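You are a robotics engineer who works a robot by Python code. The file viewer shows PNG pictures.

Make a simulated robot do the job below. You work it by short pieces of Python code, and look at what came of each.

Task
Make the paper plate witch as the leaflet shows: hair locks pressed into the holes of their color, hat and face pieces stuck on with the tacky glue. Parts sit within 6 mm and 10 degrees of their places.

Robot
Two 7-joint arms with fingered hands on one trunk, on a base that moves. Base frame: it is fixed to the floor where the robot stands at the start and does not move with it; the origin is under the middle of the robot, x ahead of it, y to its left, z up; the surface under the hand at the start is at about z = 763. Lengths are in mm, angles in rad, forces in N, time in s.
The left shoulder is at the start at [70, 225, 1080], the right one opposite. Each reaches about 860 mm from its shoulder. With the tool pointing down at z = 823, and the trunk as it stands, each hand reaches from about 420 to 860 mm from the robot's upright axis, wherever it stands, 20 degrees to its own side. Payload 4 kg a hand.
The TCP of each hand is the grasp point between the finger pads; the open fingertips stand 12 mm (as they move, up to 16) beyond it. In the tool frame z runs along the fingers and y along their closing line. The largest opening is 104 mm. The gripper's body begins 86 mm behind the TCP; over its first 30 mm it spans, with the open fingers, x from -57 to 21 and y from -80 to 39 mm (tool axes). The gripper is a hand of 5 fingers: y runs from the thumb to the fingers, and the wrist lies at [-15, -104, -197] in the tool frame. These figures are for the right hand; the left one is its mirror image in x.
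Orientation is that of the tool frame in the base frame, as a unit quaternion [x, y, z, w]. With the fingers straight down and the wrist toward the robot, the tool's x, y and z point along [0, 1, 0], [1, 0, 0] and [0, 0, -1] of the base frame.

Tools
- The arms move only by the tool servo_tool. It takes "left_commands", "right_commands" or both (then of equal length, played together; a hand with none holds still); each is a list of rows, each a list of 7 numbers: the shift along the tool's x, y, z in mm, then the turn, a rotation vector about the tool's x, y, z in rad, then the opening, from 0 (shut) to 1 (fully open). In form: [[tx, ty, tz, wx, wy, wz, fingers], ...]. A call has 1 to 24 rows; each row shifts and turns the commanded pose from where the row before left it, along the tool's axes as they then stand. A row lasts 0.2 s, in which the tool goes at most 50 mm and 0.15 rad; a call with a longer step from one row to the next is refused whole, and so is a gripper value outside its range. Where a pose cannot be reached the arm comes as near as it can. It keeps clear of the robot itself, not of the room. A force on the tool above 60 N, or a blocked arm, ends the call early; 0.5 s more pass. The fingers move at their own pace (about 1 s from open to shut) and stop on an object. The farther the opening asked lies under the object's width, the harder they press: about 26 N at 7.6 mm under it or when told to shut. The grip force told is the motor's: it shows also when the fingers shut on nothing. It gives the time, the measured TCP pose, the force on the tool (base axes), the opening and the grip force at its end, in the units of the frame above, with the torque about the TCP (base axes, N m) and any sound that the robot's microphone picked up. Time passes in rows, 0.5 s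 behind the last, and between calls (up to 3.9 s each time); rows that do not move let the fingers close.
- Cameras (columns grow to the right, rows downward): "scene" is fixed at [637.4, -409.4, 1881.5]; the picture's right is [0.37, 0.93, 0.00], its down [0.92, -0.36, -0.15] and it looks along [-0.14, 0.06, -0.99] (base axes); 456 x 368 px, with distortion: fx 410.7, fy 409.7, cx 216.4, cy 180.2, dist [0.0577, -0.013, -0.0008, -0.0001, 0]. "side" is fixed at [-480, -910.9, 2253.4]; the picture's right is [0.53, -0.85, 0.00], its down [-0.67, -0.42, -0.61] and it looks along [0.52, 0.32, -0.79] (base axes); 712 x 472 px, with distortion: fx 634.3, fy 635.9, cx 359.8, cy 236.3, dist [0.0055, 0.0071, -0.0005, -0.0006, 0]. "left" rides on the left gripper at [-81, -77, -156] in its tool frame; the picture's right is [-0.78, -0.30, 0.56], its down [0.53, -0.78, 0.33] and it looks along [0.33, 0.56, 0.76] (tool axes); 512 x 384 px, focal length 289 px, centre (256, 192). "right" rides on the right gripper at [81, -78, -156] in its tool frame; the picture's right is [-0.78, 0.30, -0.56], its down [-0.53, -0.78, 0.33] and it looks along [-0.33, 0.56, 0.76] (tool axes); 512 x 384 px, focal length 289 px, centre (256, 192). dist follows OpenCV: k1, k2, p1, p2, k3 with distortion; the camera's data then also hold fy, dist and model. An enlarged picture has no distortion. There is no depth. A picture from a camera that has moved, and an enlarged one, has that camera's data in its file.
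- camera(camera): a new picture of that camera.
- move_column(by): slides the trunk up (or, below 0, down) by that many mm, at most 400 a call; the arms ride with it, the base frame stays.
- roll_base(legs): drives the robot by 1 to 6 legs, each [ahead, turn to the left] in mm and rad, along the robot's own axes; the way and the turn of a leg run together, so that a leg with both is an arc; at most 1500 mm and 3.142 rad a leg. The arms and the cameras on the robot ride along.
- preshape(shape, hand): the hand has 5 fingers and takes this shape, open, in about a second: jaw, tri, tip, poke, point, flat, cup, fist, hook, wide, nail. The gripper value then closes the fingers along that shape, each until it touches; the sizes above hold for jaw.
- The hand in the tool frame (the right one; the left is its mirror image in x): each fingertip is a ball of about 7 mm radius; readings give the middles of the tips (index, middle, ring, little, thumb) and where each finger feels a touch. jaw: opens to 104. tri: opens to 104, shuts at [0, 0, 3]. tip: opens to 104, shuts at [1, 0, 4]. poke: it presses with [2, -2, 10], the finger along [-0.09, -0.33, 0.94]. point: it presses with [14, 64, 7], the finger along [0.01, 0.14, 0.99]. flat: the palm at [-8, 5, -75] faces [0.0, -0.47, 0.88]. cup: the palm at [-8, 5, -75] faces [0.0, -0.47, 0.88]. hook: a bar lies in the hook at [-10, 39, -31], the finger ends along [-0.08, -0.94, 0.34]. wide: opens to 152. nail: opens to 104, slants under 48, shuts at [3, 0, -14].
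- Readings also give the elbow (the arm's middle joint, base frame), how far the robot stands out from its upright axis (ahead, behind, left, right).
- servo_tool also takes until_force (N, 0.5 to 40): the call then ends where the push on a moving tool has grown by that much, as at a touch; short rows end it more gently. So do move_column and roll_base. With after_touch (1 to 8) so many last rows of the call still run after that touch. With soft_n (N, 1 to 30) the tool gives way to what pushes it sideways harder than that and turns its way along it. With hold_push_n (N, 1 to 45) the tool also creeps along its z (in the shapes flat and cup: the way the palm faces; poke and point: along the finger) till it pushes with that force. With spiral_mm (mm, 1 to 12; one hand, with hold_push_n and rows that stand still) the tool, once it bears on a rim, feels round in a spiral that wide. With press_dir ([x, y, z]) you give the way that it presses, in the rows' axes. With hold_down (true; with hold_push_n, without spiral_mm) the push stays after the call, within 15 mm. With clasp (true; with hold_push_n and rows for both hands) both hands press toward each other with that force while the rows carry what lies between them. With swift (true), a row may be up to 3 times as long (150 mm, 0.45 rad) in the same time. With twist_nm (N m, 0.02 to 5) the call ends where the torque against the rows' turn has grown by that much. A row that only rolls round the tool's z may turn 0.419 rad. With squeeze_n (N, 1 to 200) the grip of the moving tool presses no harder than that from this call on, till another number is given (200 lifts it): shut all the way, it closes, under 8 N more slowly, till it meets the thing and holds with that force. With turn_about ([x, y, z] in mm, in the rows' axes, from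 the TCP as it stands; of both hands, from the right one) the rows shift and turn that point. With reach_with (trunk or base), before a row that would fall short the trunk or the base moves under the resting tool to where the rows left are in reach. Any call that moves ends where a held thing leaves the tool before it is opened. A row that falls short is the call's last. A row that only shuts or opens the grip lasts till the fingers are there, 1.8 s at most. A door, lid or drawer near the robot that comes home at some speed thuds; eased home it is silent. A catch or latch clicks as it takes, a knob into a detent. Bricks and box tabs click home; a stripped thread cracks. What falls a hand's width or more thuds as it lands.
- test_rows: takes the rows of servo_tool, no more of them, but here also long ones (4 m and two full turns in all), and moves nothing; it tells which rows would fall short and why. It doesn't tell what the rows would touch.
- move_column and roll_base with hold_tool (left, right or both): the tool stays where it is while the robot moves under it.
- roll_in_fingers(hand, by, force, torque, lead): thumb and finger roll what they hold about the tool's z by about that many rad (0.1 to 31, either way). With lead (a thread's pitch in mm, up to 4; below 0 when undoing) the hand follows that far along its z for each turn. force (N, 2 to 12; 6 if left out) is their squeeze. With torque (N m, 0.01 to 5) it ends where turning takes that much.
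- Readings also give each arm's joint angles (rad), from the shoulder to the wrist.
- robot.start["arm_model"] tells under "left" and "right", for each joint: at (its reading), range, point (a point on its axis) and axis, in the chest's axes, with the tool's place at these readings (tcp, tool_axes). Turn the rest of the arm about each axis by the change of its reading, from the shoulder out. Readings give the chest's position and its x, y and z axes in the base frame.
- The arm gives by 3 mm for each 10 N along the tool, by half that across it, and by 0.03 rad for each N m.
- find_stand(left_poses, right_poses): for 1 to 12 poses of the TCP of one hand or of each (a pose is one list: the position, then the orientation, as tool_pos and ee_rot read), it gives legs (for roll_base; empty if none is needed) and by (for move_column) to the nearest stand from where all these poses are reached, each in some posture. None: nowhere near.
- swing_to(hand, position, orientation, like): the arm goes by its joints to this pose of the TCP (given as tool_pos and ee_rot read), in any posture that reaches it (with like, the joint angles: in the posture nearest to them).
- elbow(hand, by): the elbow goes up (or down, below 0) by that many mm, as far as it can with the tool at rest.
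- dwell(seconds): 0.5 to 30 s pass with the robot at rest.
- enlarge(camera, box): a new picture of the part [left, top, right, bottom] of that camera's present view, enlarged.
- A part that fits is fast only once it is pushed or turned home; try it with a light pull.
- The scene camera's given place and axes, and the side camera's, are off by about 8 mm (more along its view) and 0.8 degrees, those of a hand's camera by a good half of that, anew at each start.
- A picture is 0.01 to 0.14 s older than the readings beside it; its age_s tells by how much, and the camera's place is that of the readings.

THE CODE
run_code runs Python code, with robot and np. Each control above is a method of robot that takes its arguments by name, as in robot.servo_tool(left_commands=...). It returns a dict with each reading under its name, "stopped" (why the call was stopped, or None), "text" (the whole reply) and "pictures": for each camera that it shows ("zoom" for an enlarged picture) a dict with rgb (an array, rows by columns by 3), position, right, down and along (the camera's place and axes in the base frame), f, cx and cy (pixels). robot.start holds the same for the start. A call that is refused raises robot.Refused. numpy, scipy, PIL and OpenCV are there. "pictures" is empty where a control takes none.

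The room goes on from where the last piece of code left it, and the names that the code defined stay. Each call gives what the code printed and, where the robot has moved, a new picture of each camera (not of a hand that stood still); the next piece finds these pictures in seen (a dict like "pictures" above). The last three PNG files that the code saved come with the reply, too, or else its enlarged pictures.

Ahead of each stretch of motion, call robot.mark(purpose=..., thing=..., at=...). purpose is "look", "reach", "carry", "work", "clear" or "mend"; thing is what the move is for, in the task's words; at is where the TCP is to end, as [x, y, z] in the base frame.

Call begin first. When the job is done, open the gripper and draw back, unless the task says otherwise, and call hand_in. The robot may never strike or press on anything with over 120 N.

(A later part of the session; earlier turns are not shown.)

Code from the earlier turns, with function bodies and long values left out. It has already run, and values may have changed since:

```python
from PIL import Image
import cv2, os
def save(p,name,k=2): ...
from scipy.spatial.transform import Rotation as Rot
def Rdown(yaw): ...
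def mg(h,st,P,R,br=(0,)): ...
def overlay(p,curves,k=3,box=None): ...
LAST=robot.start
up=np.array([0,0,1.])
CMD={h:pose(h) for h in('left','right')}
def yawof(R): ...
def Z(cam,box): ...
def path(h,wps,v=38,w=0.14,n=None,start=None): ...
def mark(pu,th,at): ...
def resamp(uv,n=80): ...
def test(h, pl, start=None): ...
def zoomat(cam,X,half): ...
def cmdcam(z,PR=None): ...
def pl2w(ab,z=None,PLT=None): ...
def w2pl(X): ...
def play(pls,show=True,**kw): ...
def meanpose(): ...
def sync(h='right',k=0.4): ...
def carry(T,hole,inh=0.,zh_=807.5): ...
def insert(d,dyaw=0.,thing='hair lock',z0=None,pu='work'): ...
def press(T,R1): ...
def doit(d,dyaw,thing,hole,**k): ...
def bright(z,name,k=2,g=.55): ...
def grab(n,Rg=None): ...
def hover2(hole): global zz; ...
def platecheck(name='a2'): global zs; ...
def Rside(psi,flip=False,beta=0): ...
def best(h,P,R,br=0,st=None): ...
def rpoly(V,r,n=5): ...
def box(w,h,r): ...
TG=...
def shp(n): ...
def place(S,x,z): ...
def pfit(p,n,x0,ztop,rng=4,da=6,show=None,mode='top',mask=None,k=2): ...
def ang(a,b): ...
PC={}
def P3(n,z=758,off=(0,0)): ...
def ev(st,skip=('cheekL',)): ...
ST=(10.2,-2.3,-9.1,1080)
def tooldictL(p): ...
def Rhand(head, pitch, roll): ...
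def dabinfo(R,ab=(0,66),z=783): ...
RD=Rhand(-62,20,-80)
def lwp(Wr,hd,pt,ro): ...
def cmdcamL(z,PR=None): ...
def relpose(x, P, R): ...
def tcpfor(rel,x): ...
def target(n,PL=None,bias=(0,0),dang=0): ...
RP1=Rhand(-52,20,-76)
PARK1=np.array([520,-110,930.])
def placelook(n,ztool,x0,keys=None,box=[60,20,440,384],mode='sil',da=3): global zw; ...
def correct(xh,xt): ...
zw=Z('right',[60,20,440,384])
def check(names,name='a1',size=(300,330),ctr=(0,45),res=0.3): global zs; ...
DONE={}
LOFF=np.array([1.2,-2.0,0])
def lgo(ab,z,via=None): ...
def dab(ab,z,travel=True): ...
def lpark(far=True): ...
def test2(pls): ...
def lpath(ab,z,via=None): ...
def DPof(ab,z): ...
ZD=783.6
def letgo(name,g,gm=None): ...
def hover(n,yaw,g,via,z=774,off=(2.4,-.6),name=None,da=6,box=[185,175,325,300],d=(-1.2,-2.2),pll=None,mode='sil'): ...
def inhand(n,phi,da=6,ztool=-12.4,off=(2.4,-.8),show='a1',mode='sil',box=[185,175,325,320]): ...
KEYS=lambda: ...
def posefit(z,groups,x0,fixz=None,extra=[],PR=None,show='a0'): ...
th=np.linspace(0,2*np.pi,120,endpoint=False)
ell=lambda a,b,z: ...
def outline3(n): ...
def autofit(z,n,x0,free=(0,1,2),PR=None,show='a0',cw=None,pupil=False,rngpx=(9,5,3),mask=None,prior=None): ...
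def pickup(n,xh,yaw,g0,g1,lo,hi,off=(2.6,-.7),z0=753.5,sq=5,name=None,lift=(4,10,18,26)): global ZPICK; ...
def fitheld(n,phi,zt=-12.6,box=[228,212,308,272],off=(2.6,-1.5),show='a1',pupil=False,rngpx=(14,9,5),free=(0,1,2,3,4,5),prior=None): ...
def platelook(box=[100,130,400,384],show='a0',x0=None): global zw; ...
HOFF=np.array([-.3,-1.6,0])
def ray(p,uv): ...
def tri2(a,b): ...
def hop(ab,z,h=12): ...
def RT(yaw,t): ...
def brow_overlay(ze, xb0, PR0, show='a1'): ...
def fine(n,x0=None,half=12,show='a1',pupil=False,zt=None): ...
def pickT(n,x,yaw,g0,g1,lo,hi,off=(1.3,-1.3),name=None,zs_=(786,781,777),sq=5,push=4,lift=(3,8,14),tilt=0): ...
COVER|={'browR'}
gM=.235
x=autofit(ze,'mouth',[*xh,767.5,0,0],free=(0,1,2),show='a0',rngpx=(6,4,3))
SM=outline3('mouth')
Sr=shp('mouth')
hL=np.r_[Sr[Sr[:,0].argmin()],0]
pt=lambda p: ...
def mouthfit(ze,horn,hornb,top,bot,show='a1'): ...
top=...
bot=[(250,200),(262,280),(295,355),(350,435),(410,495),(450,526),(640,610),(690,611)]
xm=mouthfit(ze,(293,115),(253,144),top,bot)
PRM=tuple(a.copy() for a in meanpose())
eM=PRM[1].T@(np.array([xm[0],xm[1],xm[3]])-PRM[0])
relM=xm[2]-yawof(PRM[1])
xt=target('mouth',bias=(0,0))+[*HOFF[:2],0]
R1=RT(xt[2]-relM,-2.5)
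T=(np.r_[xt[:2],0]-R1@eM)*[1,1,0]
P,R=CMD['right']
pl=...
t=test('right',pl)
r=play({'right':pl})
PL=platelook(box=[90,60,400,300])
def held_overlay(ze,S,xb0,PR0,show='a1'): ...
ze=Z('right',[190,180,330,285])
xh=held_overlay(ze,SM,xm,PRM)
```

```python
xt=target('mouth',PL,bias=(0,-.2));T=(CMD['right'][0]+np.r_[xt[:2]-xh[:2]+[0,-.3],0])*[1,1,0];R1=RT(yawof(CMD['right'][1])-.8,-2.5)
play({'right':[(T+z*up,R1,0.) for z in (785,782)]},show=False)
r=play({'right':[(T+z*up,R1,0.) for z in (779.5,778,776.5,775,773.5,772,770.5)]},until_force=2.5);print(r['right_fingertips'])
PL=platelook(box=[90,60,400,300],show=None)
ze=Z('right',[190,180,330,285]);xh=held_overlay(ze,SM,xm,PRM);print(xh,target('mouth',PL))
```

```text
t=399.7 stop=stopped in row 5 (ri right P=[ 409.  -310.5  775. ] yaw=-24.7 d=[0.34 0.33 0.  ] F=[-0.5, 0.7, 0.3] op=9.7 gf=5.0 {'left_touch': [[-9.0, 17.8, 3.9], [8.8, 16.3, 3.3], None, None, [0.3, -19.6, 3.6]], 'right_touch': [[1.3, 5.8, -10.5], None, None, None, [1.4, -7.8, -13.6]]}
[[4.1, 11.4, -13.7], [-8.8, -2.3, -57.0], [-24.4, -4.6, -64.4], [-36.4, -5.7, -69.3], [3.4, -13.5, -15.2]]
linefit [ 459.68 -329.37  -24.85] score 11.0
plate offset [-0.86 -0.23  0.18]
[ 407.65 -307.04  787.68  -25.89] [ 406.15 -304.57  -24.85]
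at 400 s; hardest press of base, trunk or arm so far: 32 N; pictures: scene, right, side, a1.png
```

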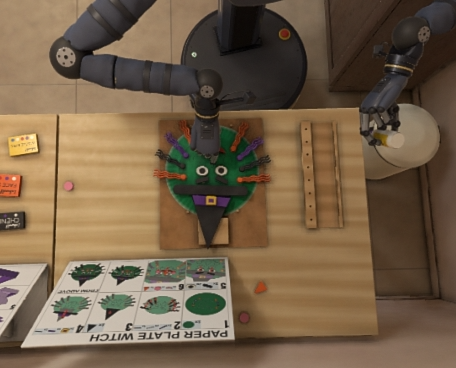

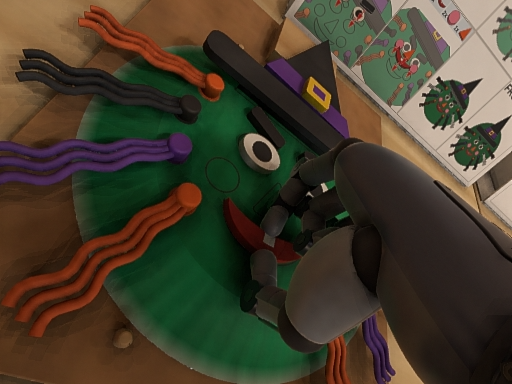

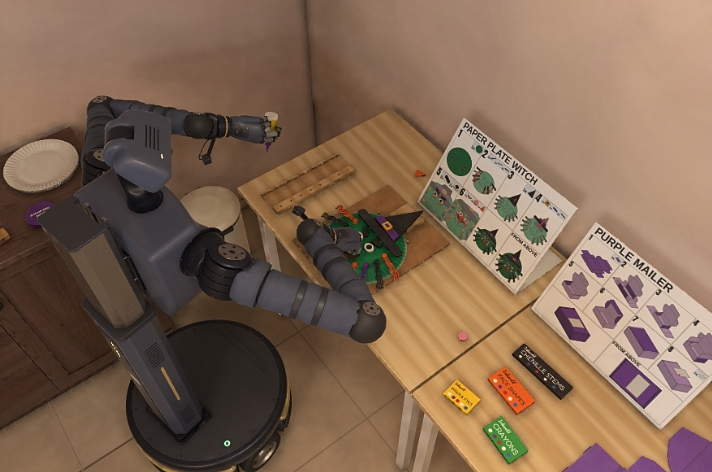

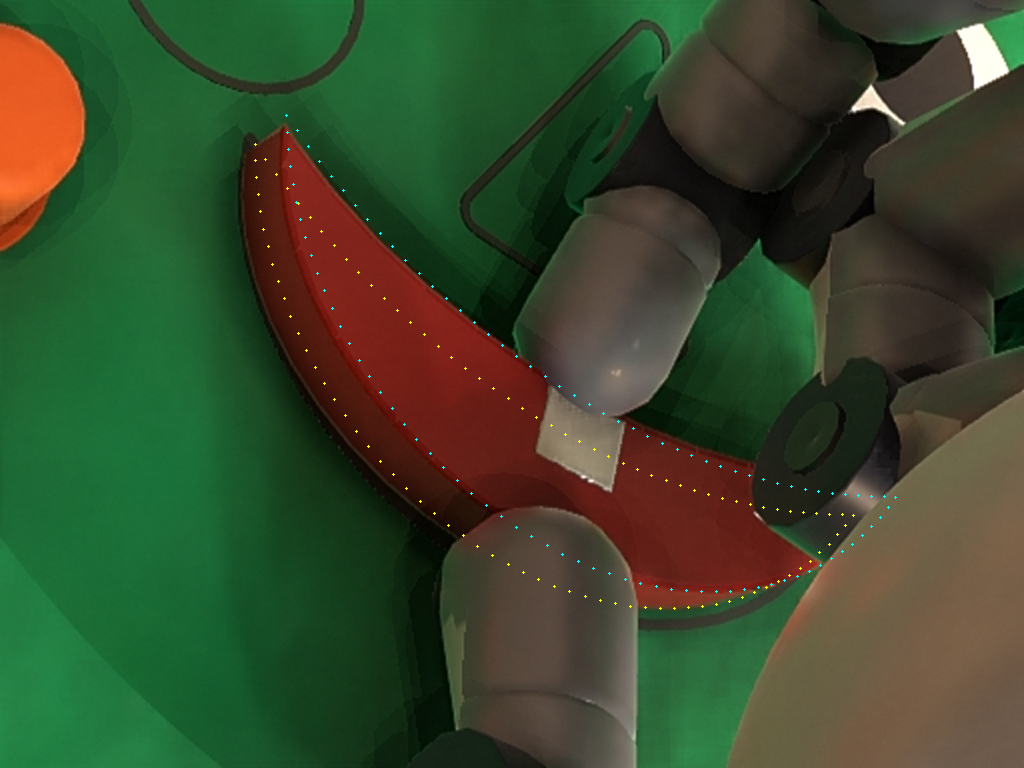

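```python
SN=resamp(shp('nose'),400)[0];print(SN.min(0),SN.max(0))
side=SN[(SN[:,0]<-3)&(SN[:,1]>-7)&(SN[:,1]<14)];k=np.polyfit(side[:,1],side[:,0],1);nL=np.array([-1,k[0]]);nL/=np.linalg.norm(nL);print('normal',np.degrees(np.arctan2(nL[1],nL[0])))
cR=SN[(SN@nL).argmin()];wN=(SN@nL).max()-cR@nL;cN=cR+nL*wN/2;print('corner',cR,'width',wN,'pinch centre',cN,'foot',cR+nL*wN)
aN=np.degrees(np.arctan2(nL[1],nL[0]))-90
Pn=P3('nose',753,cN);Pc=P3('cheekL',772);Tn=pl2w(np.array(TG['nose'][0])+cN,776);Tc=pl2w(TG['cheekL'][0],795)
for d,turn in((0,0),(60,0),(75,0),(90,0),(105,0),(90,-10),(90,10),(70,-12)):
    h=np.radians(-9.1+turn/2);st=(10.2+d*np.cos(h),-2.3+d*np.sin(h),-9.1+turn,1080)
    st_=tuple(st) if abs(ST[2])>1 else (st[0],st[1],np.radians(st[2]),1080)
    print(d,turn,'nose',round(mg('right',st_,Pn,RT(-74.7+aN,-2.5)),2),'chk',[round(mg('right',st_,Pc,Rdown(y)),2) for y in(-40,-25,-10,5)],'plN',round(mg('right',st_,Tn,RT(-25+aN,0)),2),'plC',[round(mg('right',st_,Tc,RT(y,7)),2) for y in(5,40)])
print(ST,w2pl(Pn),w2pl(Pc))
```

```text
[-13.43 -12.  ] [13.41 20.6 ]
normal 158.19859051364818
corner [ 13.16 -10.98] width 25.204149726914864 pinch centre [ 1.45 -6.3 ] foot [-10.25  -1.62]
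0 0 nose -1 chk [-1, -1, -1, -1] plN 0.5 plC [np.float64(0.39), np.float64(0.52)]
60 0 nose 0.77 chk [-1, -1, -1, -1] plN 0.3 plC [np.float64(0.18), np.float64(0.3)]
75 0 nose 0.83 chk [-1, -1, -1, -1] plN 0.25 plC [np.float64(0.13), np.float64(0.25)]
90 0 nose 0.89 chk [-1, -1, -1, -1] plN 0.21 plC [np.float64(0.08), np.float64(0.2)]
105 0 nose 0.93 chk [np.float64(0.34), np.float64(0.48), np.float64(0.46), np.float64(0.21)] plN 0.16 plC [np.float64(0.03), np.float64(0.15)]
90 -10 nose 0.53 chk [-1, -1, -1, -1] plN 0.31 plC [np.float64(0.21), np.float64(0.33)]
90 10 nose 1.14 chk [np.float64(0.68), np.float64(0.74), np.float64(0.71), np.float64(0.59)] plN 0.13 plC [np.float64(-0.04), np.float64(0.09)]
70 -12 nose -1 chk [-1, -1, -1, -1] plN 0.41 plC [np.float64(0.31), np.float64(0.43)]
(10.2, -2.3, -9.1, 1080) [-147.94  305.4 ] [-103.15  388.83]
at 400 s; hardest press of base, trunk or arm so far: 32 N; pictures: none, as the robot has not moved
```

```python
from matplotlib.path import Path as MPath
def poly(n,pose=None):
    S=resamp(shp(n),120)[0];p=pose if pose is not None else (DONE[n] if n in DONE else np.r_[TG[n][0],TG[n][1]]);a=np.radians(p[2]);return S@np.array([[np.cos(a),np.sin(a)],[-np.sin(a),np.cos(a)]])+p[:2]
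zo=zoomat('scene',pl2w((0,-10),784),40)
HEADS=[(s*a,b) for s in(-1,1) for a,b in((76,25.5),(80,-4),(74,-33),(56,-58))]
def obst(names):
    o=[(poly(n),6.2) for n in names]+[(np.array(c)+8.2*np.c_[np.cos(th),np.sin(th)],10.5) for c in HEADS];return [(p,h,MPath(p)) for p,h in o]
def clear(c,w,ang,tilt,lift,O):
    out=[]
    for op,lf in((0,0),(3,2)):
        yi=w/2+4.8+op;yt=-w/2-5.2-op
        segs=[((yi,-13.3),(yi+16,-17.6),7.6),((yi+16,-17.6),(yi+29,-38.5),8),((yt,-15.1),(yt-24,-31),8.3),((yt-24,-31),(yt-24.1,-31),10)]
        t=np.radians(tilt);u=np.array([np.cos(np.radians(ang)),np.sin(np.radians(ang))]);best_=[]
        low=max(-6.6*np.cos(t)+y*np.sin(t) for y in(w/2,-w/2))
        for a,b,rad in segs:
            q=np.linspace(a,b,9);y=q[:,0]*np.cos(t)-(q[:,1]+6.6)*np.sin(t);z=q[:,1]*np.cos(t)+q[:,0]*np.sin(t);h=low-z+lift+lf;X=np.array(c)+y[:,None]*u;m=99
            for p,H,mp in O:
                d=np.linalg.norm(X[:,None]-p,axis=-1).min(1)*~mp.contains_points(X);m=min(m,(np.hypot(d,np.maximum(h-H,0))-rad).min())
            best_.append(m)
        out.append((min(best_[:2]),min(best_[2:])))
    return np.min(out,0)
base=['eyeL','eyeR','browL','browR','mouth']
def scan(c,w,names,angs,tilts=(-8,-5,-2.5,0,3),lift=0):
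    O=obst(names);res=sorted(((clear(c,w,a,t,lift,O).min(),a,t,clear(c,w,a,t,lift,O)) for a in angs for t in tilts),key=lambda x:-x[0])
    for r_ in res[:4]: print('   ',round(r_[0],1),'ang',r_[1],'yaw',round(r_[1]-115,0),'tilt',r_[2],r_[3])
print('cheekR');scan((41,-28),24,base,range(60,225,5))
for nm,ex in(('cheekL no nose',['cheekR']),('cheekL with nose',['cheekR','nose'])):
    for lift in(0,3): print(nm,lift);scan((-41,-28),24,base+ex,range(60,230,5),lift=lift)
for ex in(['cheekR'],['cheekR','cheekL']):
    print('nose',ex);scan(np.array(TG['nose'][0])+cN,wN,base+ex,[158.2]);scan((0,-25),17,base+ex,[180])
```

```text
Traceback (most recent call last):
  File "code148", line 1, in <module>
    from matplotlib.path import Path as MPath
ModuleNotFoundError: No module named 'matplotlib'
at 400 s; hardest press of base, trunk or arm so far: 32 N; pictures: none, as the robot has not moved
```

```python
def poly(n,pose=None):
    S=resamp(shp(n),120)[0];p=pose if pose is not None else (DONE[n] if n in DONE else np.r_[TG[n][0],TG[n][1]]);a=np.radians(p[2]);return S@np.array([[np.cos(a),np.sin(a)],[-np.sin(a),np.cos(a)]])+p[:2]
HEADS=[(s*a,b) for s in(-1,1) for a,b in((76,25.5),(80,-4),(74,-33),(56,-58))]
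def obst(names):
    o=[(poly(n),6.2) for n in names]+[(np.array(c)+8.2*np.c_[np.cos(th),np.sin(th)],10.5) for c in HEADS];return [(p.astype(np.float32),h) for p,h in o]
def clear(c,w,ang,tilt,lift,O):
    out=[]
    for op,lf in((0,0),(3,2)):
        yi=w/2+4.8+op;yt=-w/2-5.2-op
        segs=[((yi,-13.3),(yi+16,-17.6),7.6),((yi+16,-17.6),(yi+29,-38.5),8),((yt,-15.1),(yt-24,-31),8.3),((yt-24,-31),(yt-24.1,-31),10)]
        t=np.radians(tilt);u=np.array([np.cos(np.radians(ang)),np.sin(np.radians(ang))]);best_=[]
        low=max(y*np.sin(t) for y in(w/2,-w/2))
        for a,b,rad in segs:
            q=np.linspace(a,b,7);y=q[:,0]*np.cos(t)-(q[:,1]+6.6)*np.sin(t);z=(q[:,1]+6.6)*np.cos(t)+q[:,0]*np.sin(t);h=low-z+lift+lf;X=np.array(c)+y[:,None]*u;m=99
            for p,H in O:
                d=np.array([max(0,-cv2.pointPolygonTest(p,(float(x_),float(y_)),True)) for x_,y_ in X]);m=min(m,(np.hypot(d,np.maximum(h-H,0))-rad).min())
            best_.append(m)
        out.append((min(best_[:2]),min(best_[2:])))
    return np.min(out,0)
base=['eyeL','eyeR','browL','browR','mouth']
def scan(c,w,names,angs,tilts=(-8,-5,-2.5,0,3),lift=0,k=3):
    O=obst(names);res=[(clear(c,w,a,t,lift,O),a,t) for a in angs for t in tilts];res.sort(key=lambda x:-x[0].min())
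    for r_ in res[:k]: print('   ',r_[0],'ang',r_[1],'yaw',round(r_[1]-115,0),'tilt',r_[2])
print('cheekR');scan((41,-28),24,base,range(60,225,5),k=5)
for nm,ex in(('cheekL no nose',['cheekR']),('cheekL with nose',['cheekR','nose'])):
    for lift in(0,3): print(nm,lift);scan((-41,-28),24,base+ex,range(60,230,5),lift=lift)
for ex in(['cheekR'],['cheekR','cheekL']):
    print('nose',ex);scan(np.array(TG['nose'][0])+cN,wN,base+ex,[158.2]);scan((0,-25),17,base+ex,[180])
```

```text
cheekR
    [2.24 1.72] ang 205 yaw 90 tilt 0
    [1.65 3.37] ang 205 yaw 90 tilt 3
    [4.32 1.58] ang 200 yaw 85 tilt 3
    [4.7  0.64] ang 200 yaw 85 tilt 0
    [3.36 0.55] ang 205 yaw 90 tilt -2.5
cheekL no nose 0
    [1.83 2.65] ang 155 yaw 40 tilt -8
    [1.69 4.22] ang 160 yaw 45 tilt -8
    [1.41 1.08] ang 150 yaw 35 tilt -8
cheekL no nose 3
    [4.06 3.44] ang 155 yaw 40 tilt -8
    [3.33 4.92] ang 160 yaw 45 tilt -8
    [2.11 5.  ] ang 160 yaw 45 tilt -5
cheekL with nose 0
    [1.41 0.21] ang 150 yaw 35 tilt -8
    [-0.36 -0.44] ang 155 yaw 40 tilt -5
    [ 1.5  -0.62] ang 145 yaw 30 tilt -8
cheekL with nose 3
    [3.72 1.99] ang 150 yaw 35 tilt -8
    [1.85 2.04] ang 155 yaw 40 tilt -5
    [1.45 2.16] ang 150 yaw 35 tilt -5
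nose ['cheekR']
    [3.33 2.17] ang 158.2 yaw 43.0 tilt 3
    [3.83 0.59] ang 158.2 yaw 43.0 tilt 0
    [ 4.87 -0.04] ang 158.2 yaw 43.0 tilt -2.5
    [7.98 4.06] ang 180 yaw 65 tilt 3
    [8.12 2.34] ang 180 yaw 65 tilt 0
    [8.43 1.45] ang 180 yaw 65 tilt -2.5
nose ['cheekR', 'cheekL']
    [ 1.16 -0.73] ang 158.2 yaw 43.0 tilt -5
    [-0.81 -0.04] ang 158.2 yaw 43.0 tilt -2.5
    [ 3.52 -1.6 ] ang 158.2 yaw 43.0 tilt -8
    [0.14 0.56] ang 180 yaw 65 tilt -5
    [ 2.13 -0.51] ang 180 yaw 65 tilt -8
    [-1.53  1.45] ang 180 yaw 65 tilt -2.5
at 400 s; hardest press of base, trunk or arm so far: 32 N; pictures: none, as the robot has not moved
```

```python
P,R=CMD['right'];mark('clear','mouth',P+25*up)
play({'right':[(P+.8*up,R,.185),(P+1.5*up,R,.185),(P+4*up,R,.185),(P+11*up,R,.185)]},show=False)
COVER|={'mouth'}
LOFF=LOFF+(pl2w((2.5,-1),783)-pl2w((0,0),783))
gC=.325;Rb=RT(20,-1.5);B=(P3('cheekR',0)+[-1.8,-1.2,0]-Rb@np.array([2.8,-1.5,-12]))*[1,1,0]
mark('reach','cheek',B+754*up)
plr=path('right',[(P+[-2,-14,36],R,.2,20),(np.array([372,-520,824.]),RT(0,-2),gC,46),(B+[2,26,806],Rb,gC,40),(B+[0,3,786],Rb,gC,22),(B+774*up,Rb,gC,12)],v=36)
DP=DPof((41,-28),ZD);pll=[(*CMD['left'],0.)]*4+path('left',[(PARK1,RP1,0.),(DP+[0,30,46],RD,0.),(DP+22*up,RD,0.,14)],v=40)
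DB=[(41,-28),(0,-26),(-41,-28)];ext=[(DPof(ab,ZD)+dz*up,RD,0.) for ab in DB for dz in (12,-5)]
t=test2({'right':plr,'left':pll+ext});assert t.startswith('every'),t
print([round(np.linalg.norm(plr[min(i,len(plr)-1)][0]-pll[min(i,len(pll)-1)][0])) for i in range(0,max(len(plr),len(pll)),2)])
r=play({'right':plr,'left':pll});print(r['right_fingertips'],r['left_elbow']);sync('left',.4)
ze=Z('right',[208,216,288,276]);cw=cmdcam(ze,meanpose())
xh,s=pfit(cw,'cheekR',PC['cheekR']+[-1.8,-1.2,0],767.5,rng=4,da=0,mode='sil')
x=autofit(ze,'cheekR',[*xh,767.5,0,0],free=(0,1),show='a0',rngpx=(8,5,3))
zp=zoomat('side',pl2w((0,-20),784),30);save(zp,'a1',1.5)
```

```text
[436, 473, 523, 530, 531, 506, 455, 404, 375]
t=405.7 stop=None right P=[ 352.6 -711.3  771.5] yaw=19.8 d=[-0.32  1.43 -2.5 ] F=[-0.5, 0.5, -0.5] op=34.0 gf=0.0 {'left_touch': [[-9.4, 17.6, 4.5], [8.9, 16.8, 2.3], None, None, [0.2, -20.3, 3.2]]}
t=405.7 stop=None left P=[ 438.8 -373.2  875. ] yaw=-113.9 d=[ 0.49 -1.48 -3.09] F=[-0.1, -0.8, 0.4] op=31.6 gf=12.0 {'left_touch': [[-9.4, 17.6, 4.5], [8.9, 16.8, 2.3], None, None, [0.2, -20.3, 3.2]]}
[[2.1, 23.9, -13.6], [-8.2, -3.5, -48.0], [-24.7, -6.6, -54.9], [-36.1, -7.8, -61.6], [1.3, -24.7, -15.0]] [393.4, 88.0, 956.6]
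fit [ 351.77 -710.56  -21.    767.5     0.      0.  ] inl 68 / 100 rel (array([ 1.71, -0.43, -0.01]), np.float64(-41.0)) ztool 5.2
at 406 s; hardest press of base, trunk or arm so far: 32 N; pictures: scene, right, left, side, a0.png, a1.png
```

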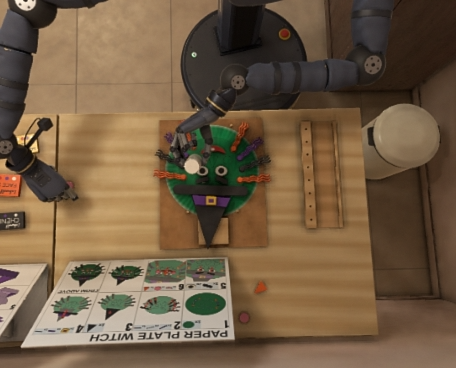

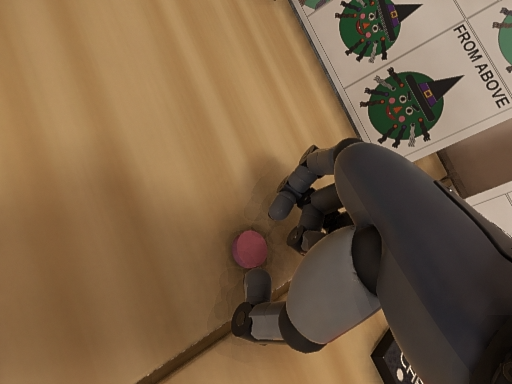

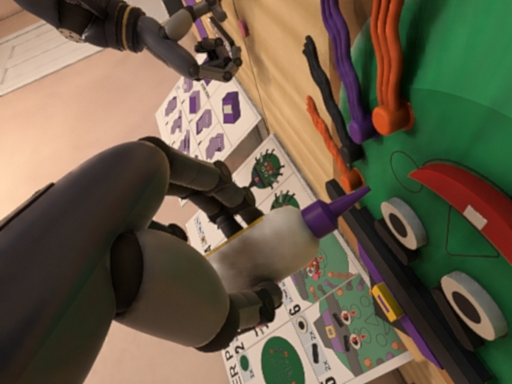

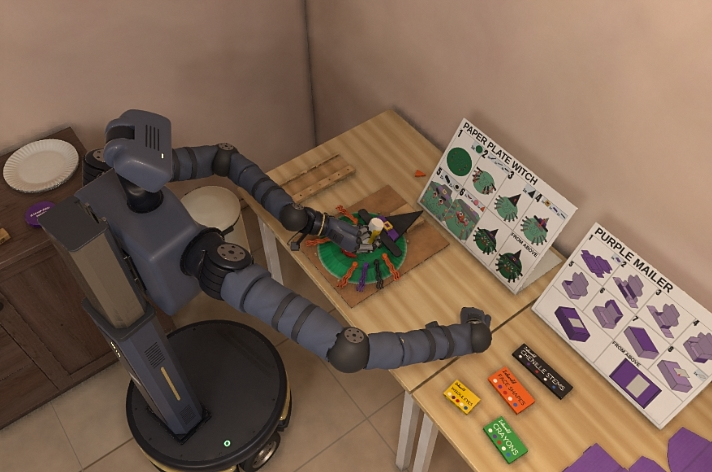

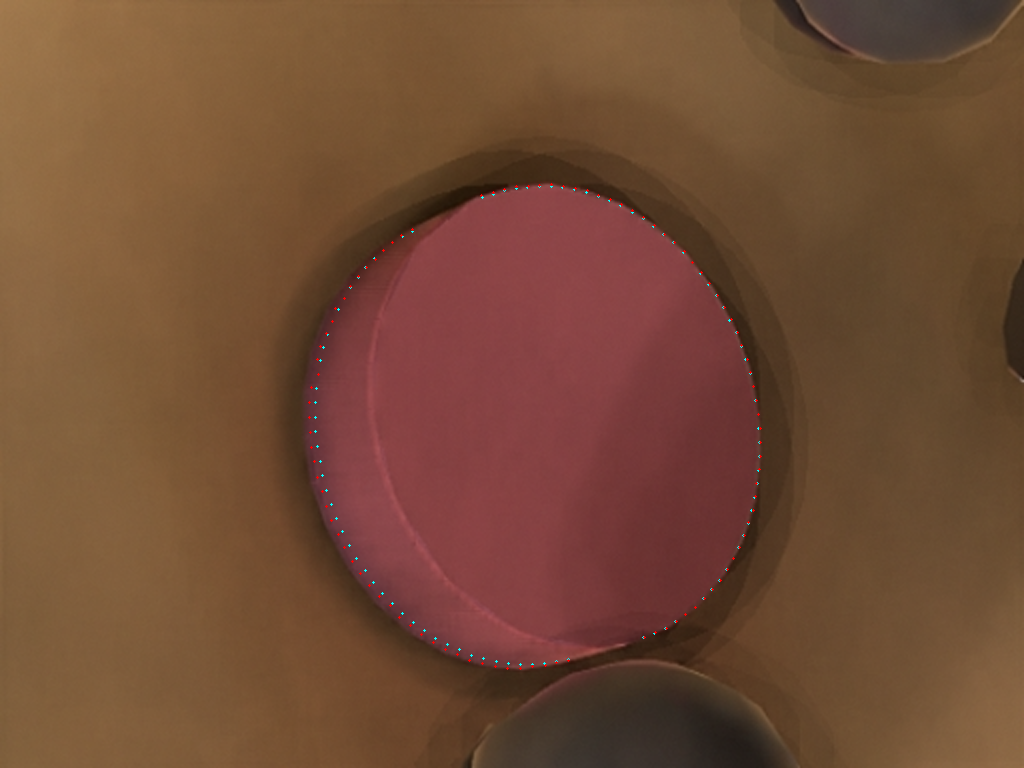

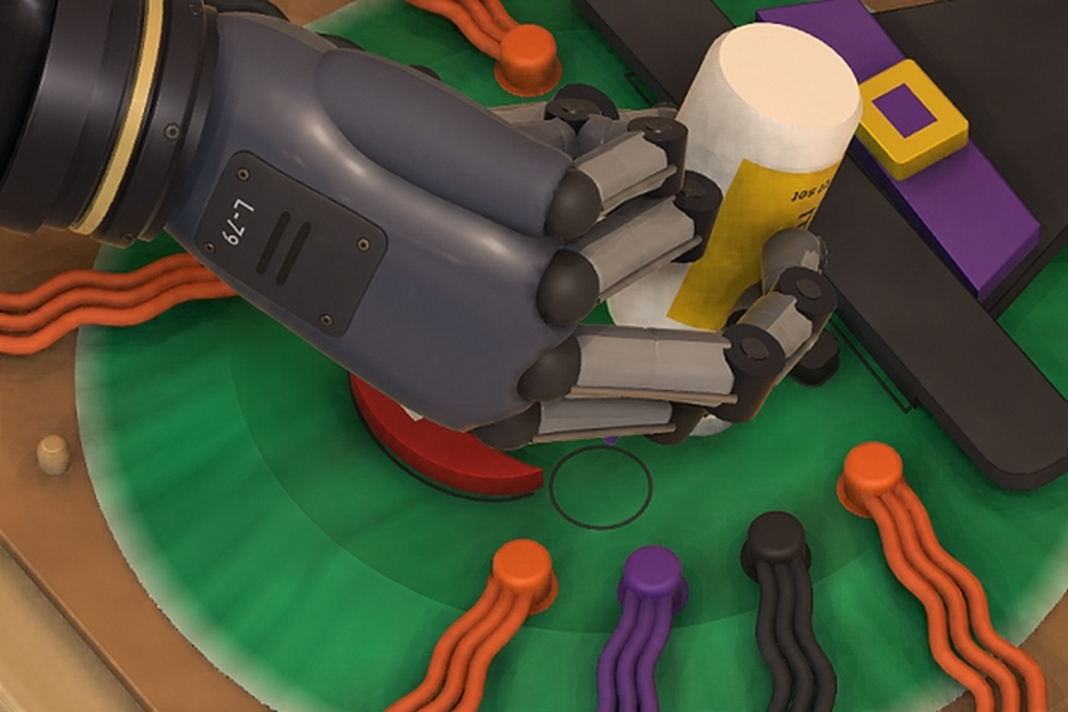

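```python
TILT=RT(0,0).T@RT(0,-1.5)
ok=pickup('cheekR',np.array([351.3,-710.2]),20.,gC,0.,17,31,off=(2.9,-1.3),name='cheek',lift=(4,10,16))
assert ok
mark('work','tacky glue',DPof(DB[0],ZD));dab(DB[0],ZD);hop(DB[1],ZD);hop(DB[2],ZD)
print(LAST.get('right_touch'),LAST['right_opening'])
z=Z('left',[250,30,500,260]);save(z,'a0',2)
xh=fitheld('cheekR',20.,free=(0,1,3,4,5),rngpx=(16,9,5))
```

```text
t=408.3 stop=stopped in row 6 (ri right P=[ 352.5 -713.5  753.3] yaw=20.0 d=[-1.47 -0.41  0.  ] F=[-0.6, -0.5, 1.7] op=34.0 gf=0.0 {'left_touch': [[-8.9, 17.6, 3.9], [9.2, 16.4, 2.5], None, None, [-1.0, -20.6, 3.1]], 'right_touch': [[5.9, 21.4, -6.3], None, None, None, [-0.1, -26.0, -6.5]]}
[[3.0, 23.7, -14.0], [-8.2, -3.5, -48.0], [-24.7, -6.6, -54.9], [-36.1, -7.8, -61.6], [1.3, -24.7, -15.0]]
t=409.6 stop=None right P=[ 352.9 -712.2  752.6] yaw=19.7 d=[-1.09  0.88 -0.02] F=[-1.0, -0.4, 2.9] op=19.8 gf=5.4 {'left_touch': [[-8.3, 18.9, 4.2], [9.7, 17.2, 2.9], None, None, [0.1, -19.4, 3.1]], 'right_touch': [[2.7, 10.9, -14.3], None, None, None, [1.8, -13.9, -12.3]]}
[[3.4, 15.4, -13.7], [-9.2, -3.1, -50.8], [-24.8, -6.4, -58.3], [-35.3, -7.8, -65.8], [2.6, -18.6, -15.4]]
t=410.6 stop=None right P=[ 353.9 -713.3  769.3] yaw=19.8 d=[-0.09 -0.22  0.68] F=[-0.3, 0.1, -0.1] op=18.7 gf=4.8 {'left_touch': [[-9.3, 17.9, 4.4], [8.8, 16.7, 3.0], None, None, [-0.5, -20.1, 3.2]], 'right_touch': [[3.5, 10.5, -12.4], None, None, None, [1.4, -12.1, -13.0]]}
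[[3.4, 15.4, -13.7], [-8.9, -1.9, -56.2], [-25.2, -5.9, -62.5], [-35.2, -6.3, -69.1], [1.7, -17.6, -14.6]]
held True True
dab (41, -28) tip z at touch 781.8 d [ 1.29 -1.18] None [391.6, 90.7, 944.8] 32.0
dab (0, -26) tip z at touch 783.7 d [-0.17  1.72] None [403.4, 127.0, 946.3] 32.0
dab (-41, -28) tip z at touch 783.3 d [ 0.19 -0.08] None [413.4, 168.7, 941.8] 31.7
[[3.0, 12.2, -12.8], None, None, None, [1.1, -11.7, -13.2]] 18.8
fit [ 351.21 -711.04   20.    781.56    0.      0.  ] inl 41 / 74 rel (array([ 3.01, -1.75, -0.05]), np.float64(0.06297570238044514)) ztool -12.6
fit [ 349.42 -710.27   20.    784.51    3.35   -2.34] inl 72 / 84 rel (array([ 4.35, -3.17, -0.08]), np.float64(0.06297570238044514)) ztool -15.5
held [ 351.55 -711.23   20.  ] (array([ 2.71, -1.49, -0.04]), np.float64(0.06297570238044514))
at 420 s; hardest press of base, trunk or arm so far: 32 N; pictures: scene, right, left, side, a0.png, a1.png
```

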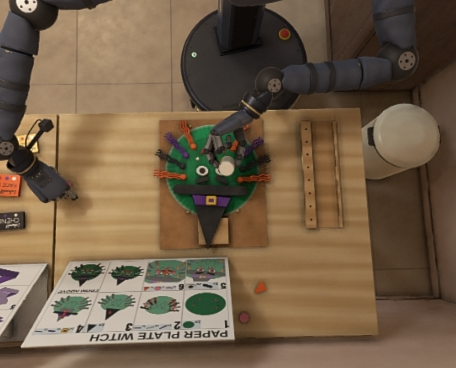

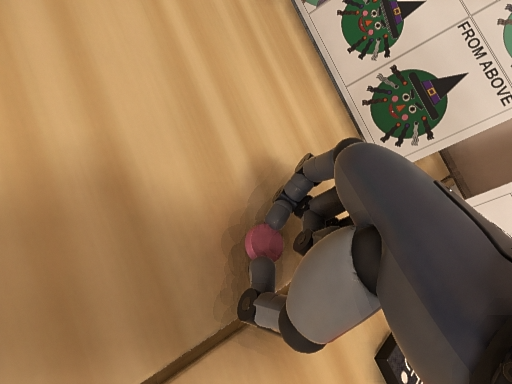

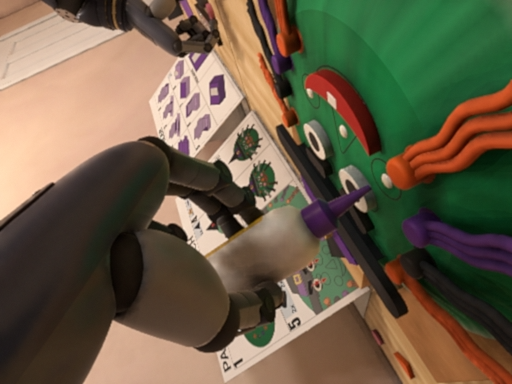

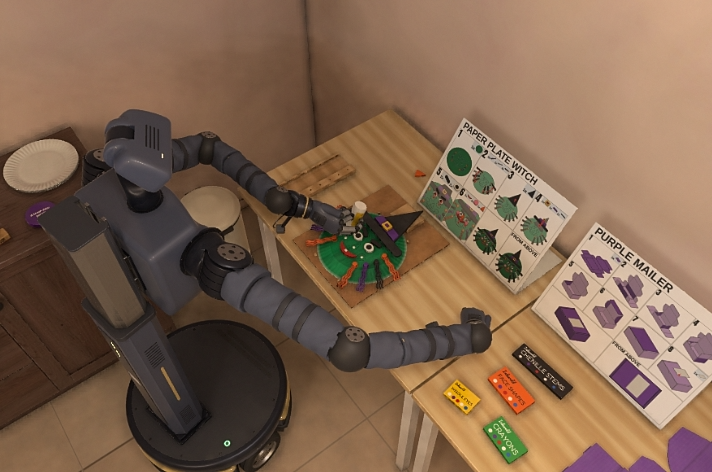

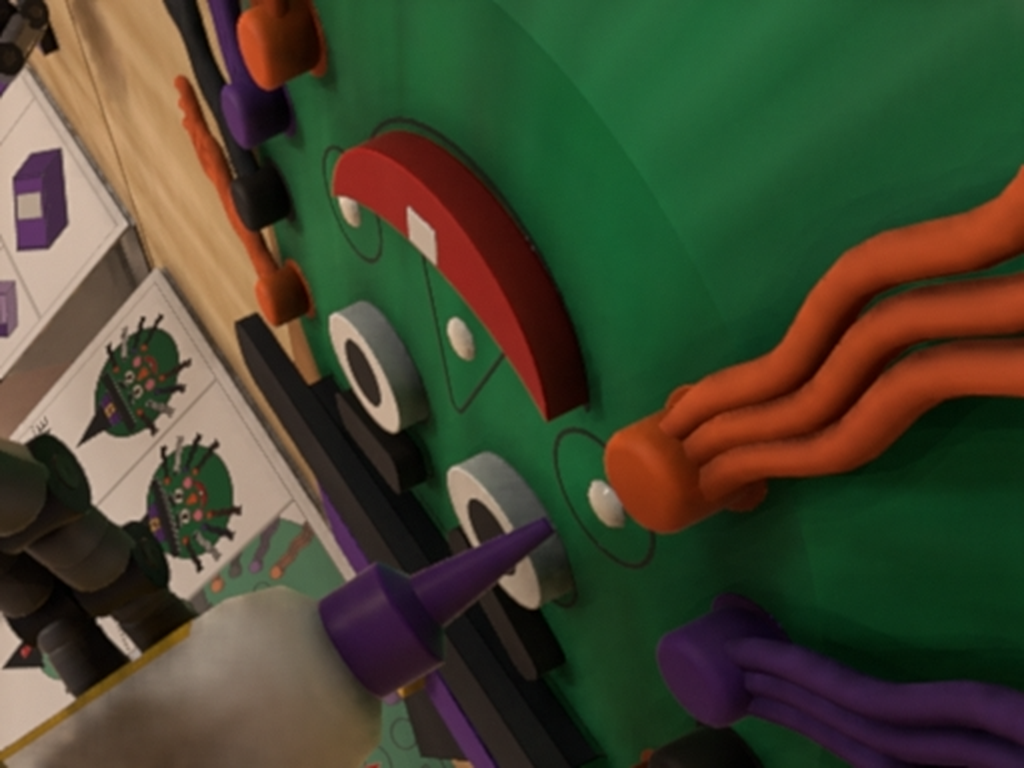

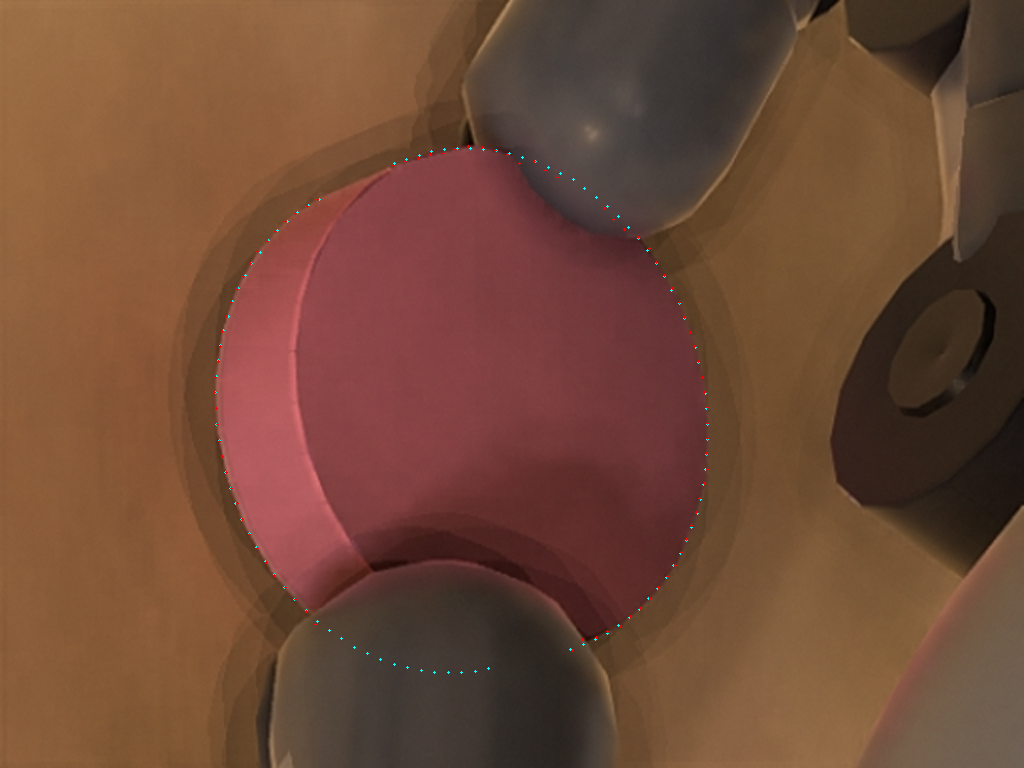

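```python
sync('right',.4)
eC=np.array([2.8,-1.6,-12.6]);xt=target('cheekR',bias=(0,.3))+[-1.2,-2.6,0];R1=RT(87,1.);T=(np.r_[xt[:2],0]-R1@eC)*[1,1,0];print(T,best('right',T+777*up,R1))
P,R=CMD['right'];pll=lpark(True)
plr=path('right',[(P+[4,14,32],RT(24,-1.5),0.,20),(np.array([388,-520,822.]),RT(58,0),0.,38),(T+[-6,-36,816],RT(84,1),0.,34),(T+[-1,-4,803],R1,0.,22),(T+789*up,R1,0.,13)],v=34,w=.13)
t=test2({'right':plr,'left':pll});print(t[:300],len(plr),len(pll));assert t.startswith('every')
print([round(np.linalg.norm(plr[min(i,len(plr)-1)][0]-pll[min(i,len(pll)-1)][0])) for i in range(0,max(len(plr),len(pll)),2)])
mark('carry','cheek',T+776*up)
r=play({'right':plr,'left':pll});print(r['right_fingertips'],r['right_elbow'])
PL=platelook(box=[140,90,400,330]);xh=fitheld('cheekR',87.,free=(0,1,3,4,5),rngpx=(12,8,5));print(target('cheekR',PL))
```

```text
[ 419.77 -355.94   -0.  ] 25 [ 1.18  1.16 -1.38  1.68  2.01 -1.21 -1.32] elbow [ 211.1  -519.01 1026.23] m 0.80
every row is in reach 14 11
[448, 457, 464, 468, 479, 499, 470]
t=422.8 stop=None right P=[ 420.4 -353.5  788.9] yaw=86.7 d=[ 0.63  2.44 -0.1 ] F=[0.5, -0.3, -0.6] op=18.8 gf=4.7 {'left_touch': [[-9.2, 18.4, 3.5], [8.8, 17.4, 3.6], None, None, [-0.7, -19.7, 2.4]], 'right_touch': [[3.1, 12.7, -13.9], None, None, None, [1.3, -12.4, -13.0]]}
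t=422.8 stop=None left P=[572.6  59.5 950.9] yaw=-87.3 d=[ 2.6 -0.5  0.9] F=[0.5, 0.0, -1.0] op=31.7 gf=12.3 {'left_touch': [[-9.2, 18.4, 3.5], [8.8, 17.4, 3.6], None, None, [-0.7, -19.7, 2.4]], 'right_touch': [[3.1, 12.7, -13.9], None, None, None, [1.3, -12.4, -13.0]]}
[[3.4, 15.4, -13.7], [-8.9, -1.9, -56.2], [-25.3, -4.9, -63.7], [-35.2, -6.3, -69.1], [1.7, -17.6, -14.6]] [135.6, -549.1, 1030.9]
linefit [ 459.93 -333.75  -24.64] score 5.3
plate offset [-0.61 -4.6   0.39]
fit [ 417.13 -355.62   87.    801.55    0.      0.  ] inl 37 / 82 rel (array([ 2.91, -1.06,  0.02]), np.float64(0.0)) ztool -12.6
fit [ 415.47 -356.99   87.    804.93   -0.05   -2.92] inl 75 / 82 rel (array([ 4.49, -2.51,  0.04]), np.float64(0.0)) ztool -16.0
held [ 417.39 -355.36   87.  ] (array([ 2.66, -0.78,  0.01]), np.float64(0.0))
[ 417.39 -359.34  -24.64]
at 423 s; hardest press of base, trunk or arm so far: 32 N; pictures: scene, right, left, side, a0.png, a1.png
```

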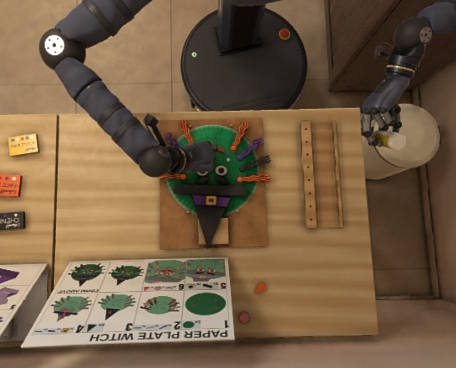

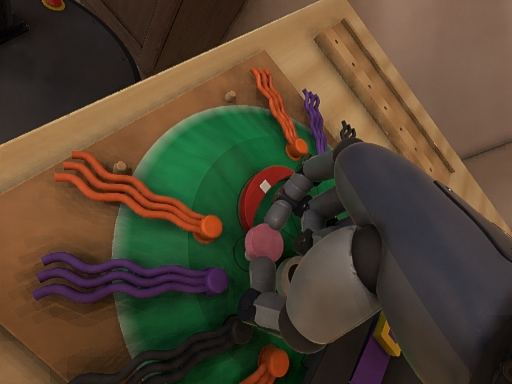

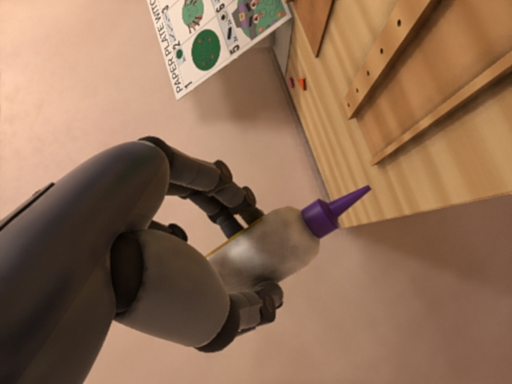

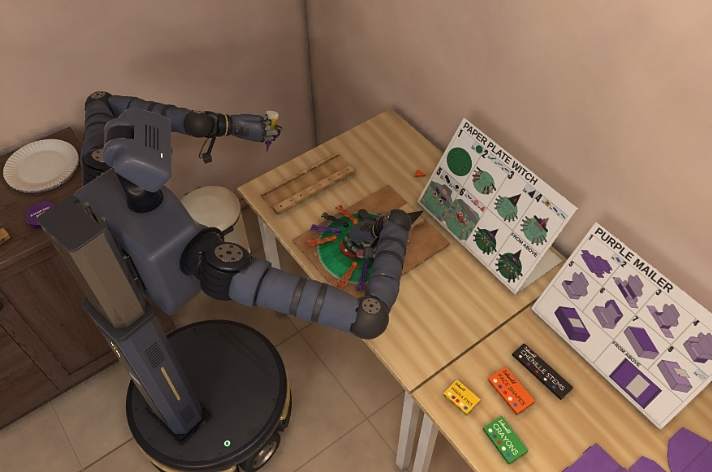

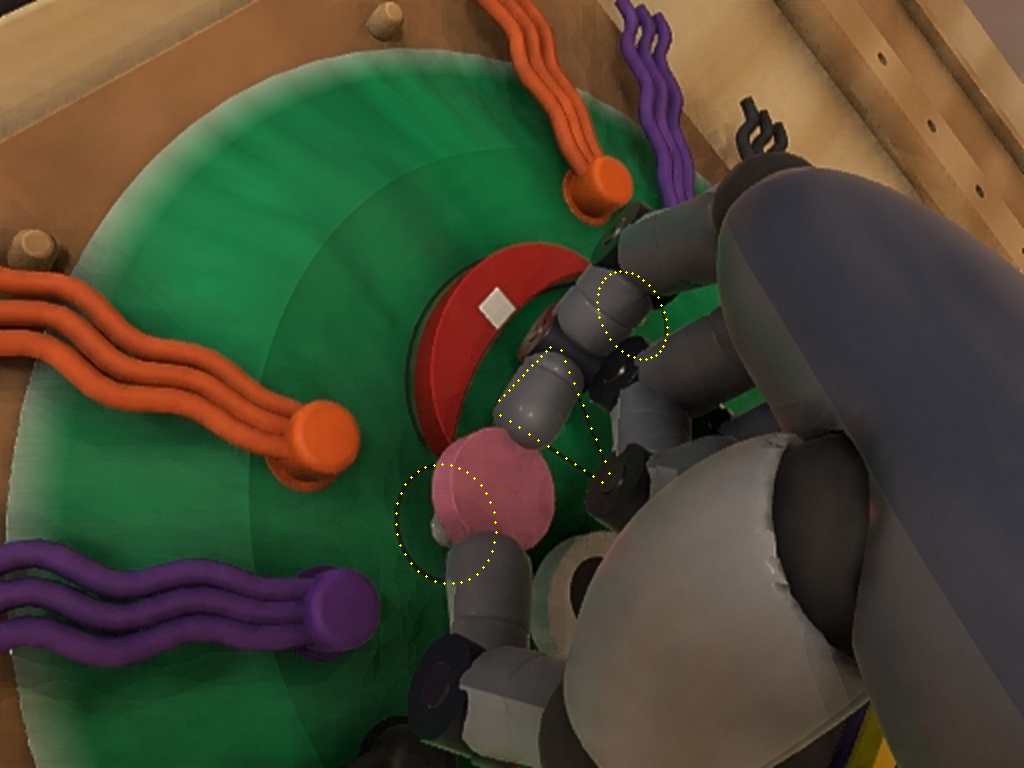

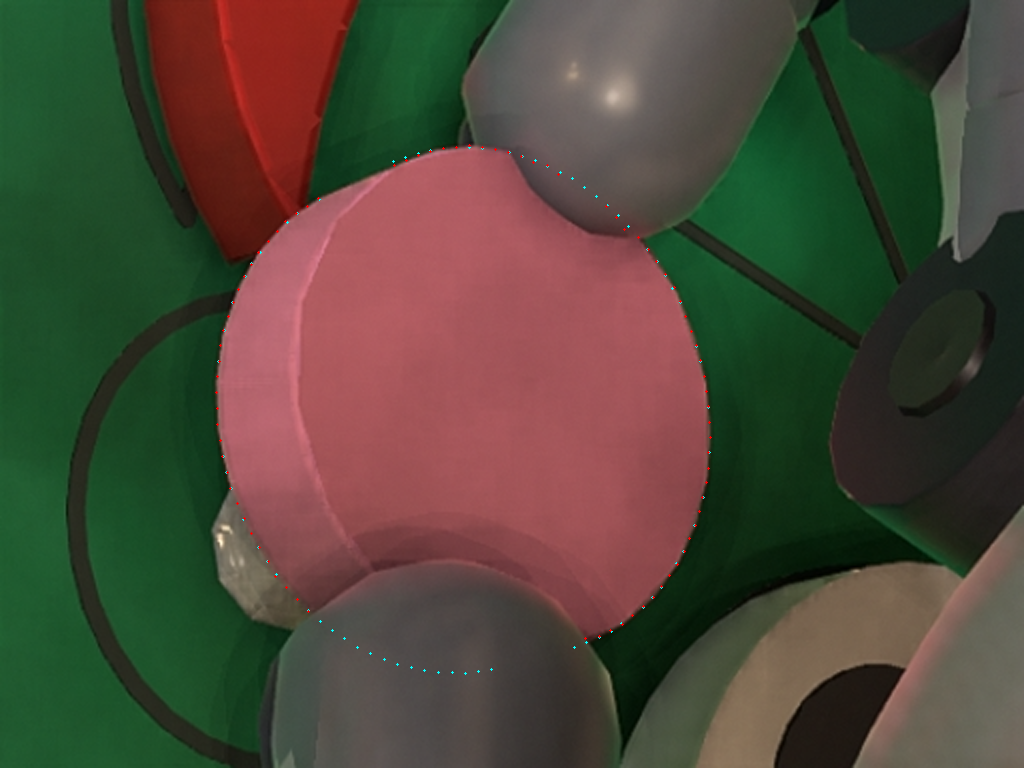

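```python
cw=cmdcam(zw,meanpose());xm_=autofit(zw,'mouth',[*target('mouth',PL,bias=(1.5,1.5),dang=2),789.2,0,0],free=(0,1,2),show='a0',rngpx=(6,4,2))
def w2p(X,PL):
    c,s=np.cos(np.radians(PL[1])),np.sin(np.radians(PL[1]));d=np.array(X[:2])-PL[0][:2];return np.array([d[0]*s-d[1]*c,d[0]*c+d[1]*s])
DONE['mouth']=np.r_[w2p(xm_,PL),xm_[2]-PL[1]];print(DONE['mouth'])
pm=poly('mouth');print('gap',[(b,round(np.linalg.norm(pm-np.array([41,-28])-b,axis=1).min()-12,1)) for b in((0,0),(0,1),(.3,1.3))])
scan((41.2,-27),24,base,range(190,215,3),tilts=(-2.5,0,1,3),k=4)
_=robot.camera(camera='right')
```

```text
fit [ 407.   -309.98  -20.08  789.2     0.      0.  ] inl 77 / 100 rel (array([15.41, 43.99, -0.77]), np.float64(-107.08238017204678)) ztool -0.3
[  0.47 -58.03   4.56]
gap [((0, 0), np.float64(1.9)), ((0, 1), np.float64(2.8)), ((0.3, 1.3), np.float64(3.2))]
    [2.48 1.82] ang 199 yaw 84 tilt 3
    [1.6  2.89] ang 202 yaw 87 tilt 3
    [1.58 2.35] ang 202 yaw 87 tilt 1
    [1.56 1.62] ang 202 yaw 87 tilt 0
at 423 s; hardest press of base, trunk or arm so far: 32 N; pictures: a0.png
```

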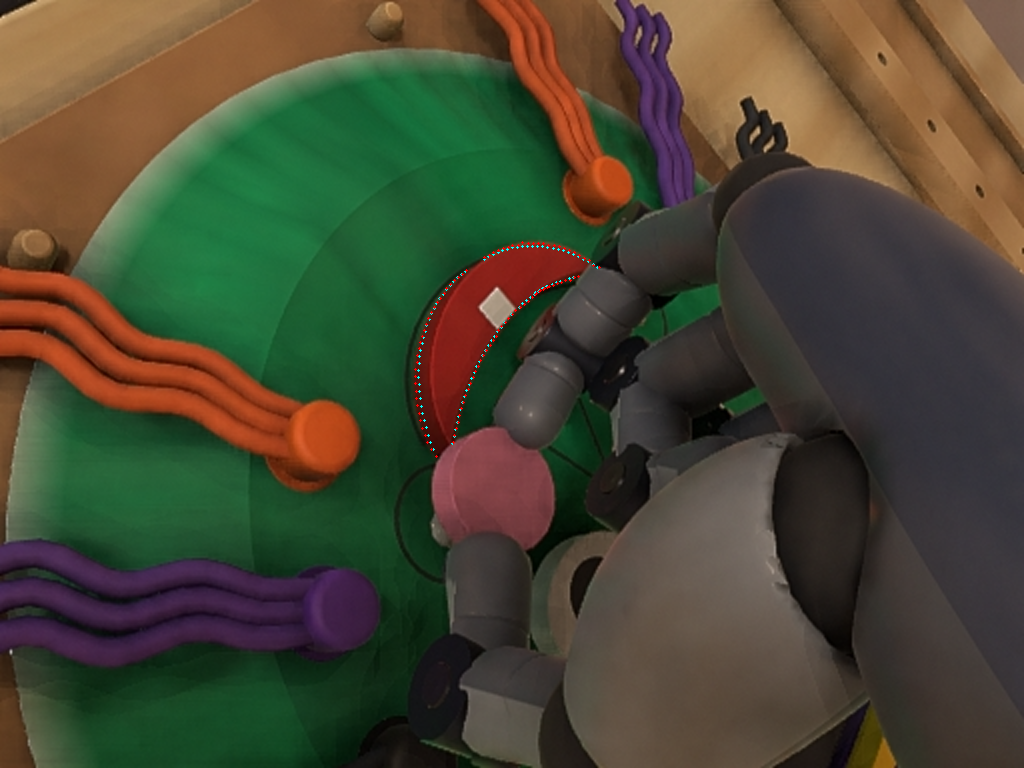

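```python
def shiftto(xh,xt,R1,e):
    P,R=meanpose();Pc,Rc=CMD['right'];return (Pc+np.r_[np.array(xt[:2])-xh[:2],0]+(Rc-R1)@e)*[1,1,0]
xt=target('cheekR',PL,bias=(0,1));R1=RT(85.5,2);T=shiftto(xh,xt,R1,eC)
play({'right':[(T+z*up,R1,0.) for z in (787,784.5)]},show=False)
PL=platelook(box=[140,90,400,330],show=None,x0=[*PL[0][:2],PL[1]]);xh=fitheld('cheekR',87.,free=(0,1,3,4,5),rngpx=(12,8,5),show=None);xt=target('cheekR',PL,bias=(0,1));print(xt,xt[:2]-xh[:2])
T=shiftto(xh,xh[:2]+np.clip(xt[:2]-xh[:2],-2,2)*.8,R1,eC)
r=play({'right':[(T+z*up,R1,0.) for z in (782,780,778.5,777,775.5,774,772.5,771)]},until_force=2.2);print(r['right_fingertips'])
PL=platelook(box=[140,90,400,330],x0=[*PL[0][:2],PL[1]]);xh=fitheld('cheekR',87.,free=(0,1,3,4,5),rngpx=(12,8,5));print(w2p(xh,PL))
```

```text
linefit [ 460.35 -333.68  -24.98] score 5.1
plate offset [-0.19 -4.54  0.05]
fit [ 418.04 -360.47   87.    796.95    0.      0.  ] inl 41 / 85 rel (array([ 2.89, -0.88,  0.03]), np.float64(1.5)) ztool -12.6
fit [ 416.33 -361.73   87.    800.36   -0.57   -3.  ] inl 77 / 82 rel (array([ 4.5 , -2.27,  0.08]), np.float64(1.5)) ztool -16.0
held [ 418.28 -360.21   87.  ] (array([ 2.67, -0.61,  0.02]), np.float64(1.5))
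[ 418.56 -359.44  -24.98] [0.28 0.77]
t=425.0 stop=stopped in row 4 (ri right P=[ 419.7 -359.4  779.5] yaw=85.6 d=[-1.22  0.62  0.  ] F=[0.2, -0.6, 0.7] op=18.8 gf=4.5 {'left_touch': [[-8.8, 17.8, 4.2], [8.6, 17.5, 2.7], None, None, [-0.2, -19.8, 3.7]], 'right_touch': [[1.5, 12.1, -12.9], None, None, None, [1.4, -11.7, -12.9]]}
[[3.4, 15.4, -13.7], [-8.9, -1.9, -56.2], [-25.3, -4.9, -63.7], [-35.2, -6.3, -69.1], [1.7, -17.6, -14.6]]
linefit [ 460.25 -333.11  -23.86] score 2.4
plate offset [-0.29 -3.97  1.17]
fit [ 417.43 -360.37   87.    792.1     0.      0.  ] inl 40 / 80 rel (array([ 2.82, -0.89,  0.03]), np.float64(1.5)) ztool -12.6
fit [ 415.72 -361.6    87.    795.49   -0.83   -3.08] inl 76 / 82 rel (array([ 4.42, -2.24,  0.08]), np.float64(1.5)) ztool -16.0
held [ 417.67 -360.09   87.  ] (array([ 2.6 , -0.58,  0.02]), np.float64(1.5))
[ 41.89 -28.03]
at 425 s; hardest press of base, trunk or arm so far: 32 N; pictures: scene, right, side, a0.png, a1.png
```

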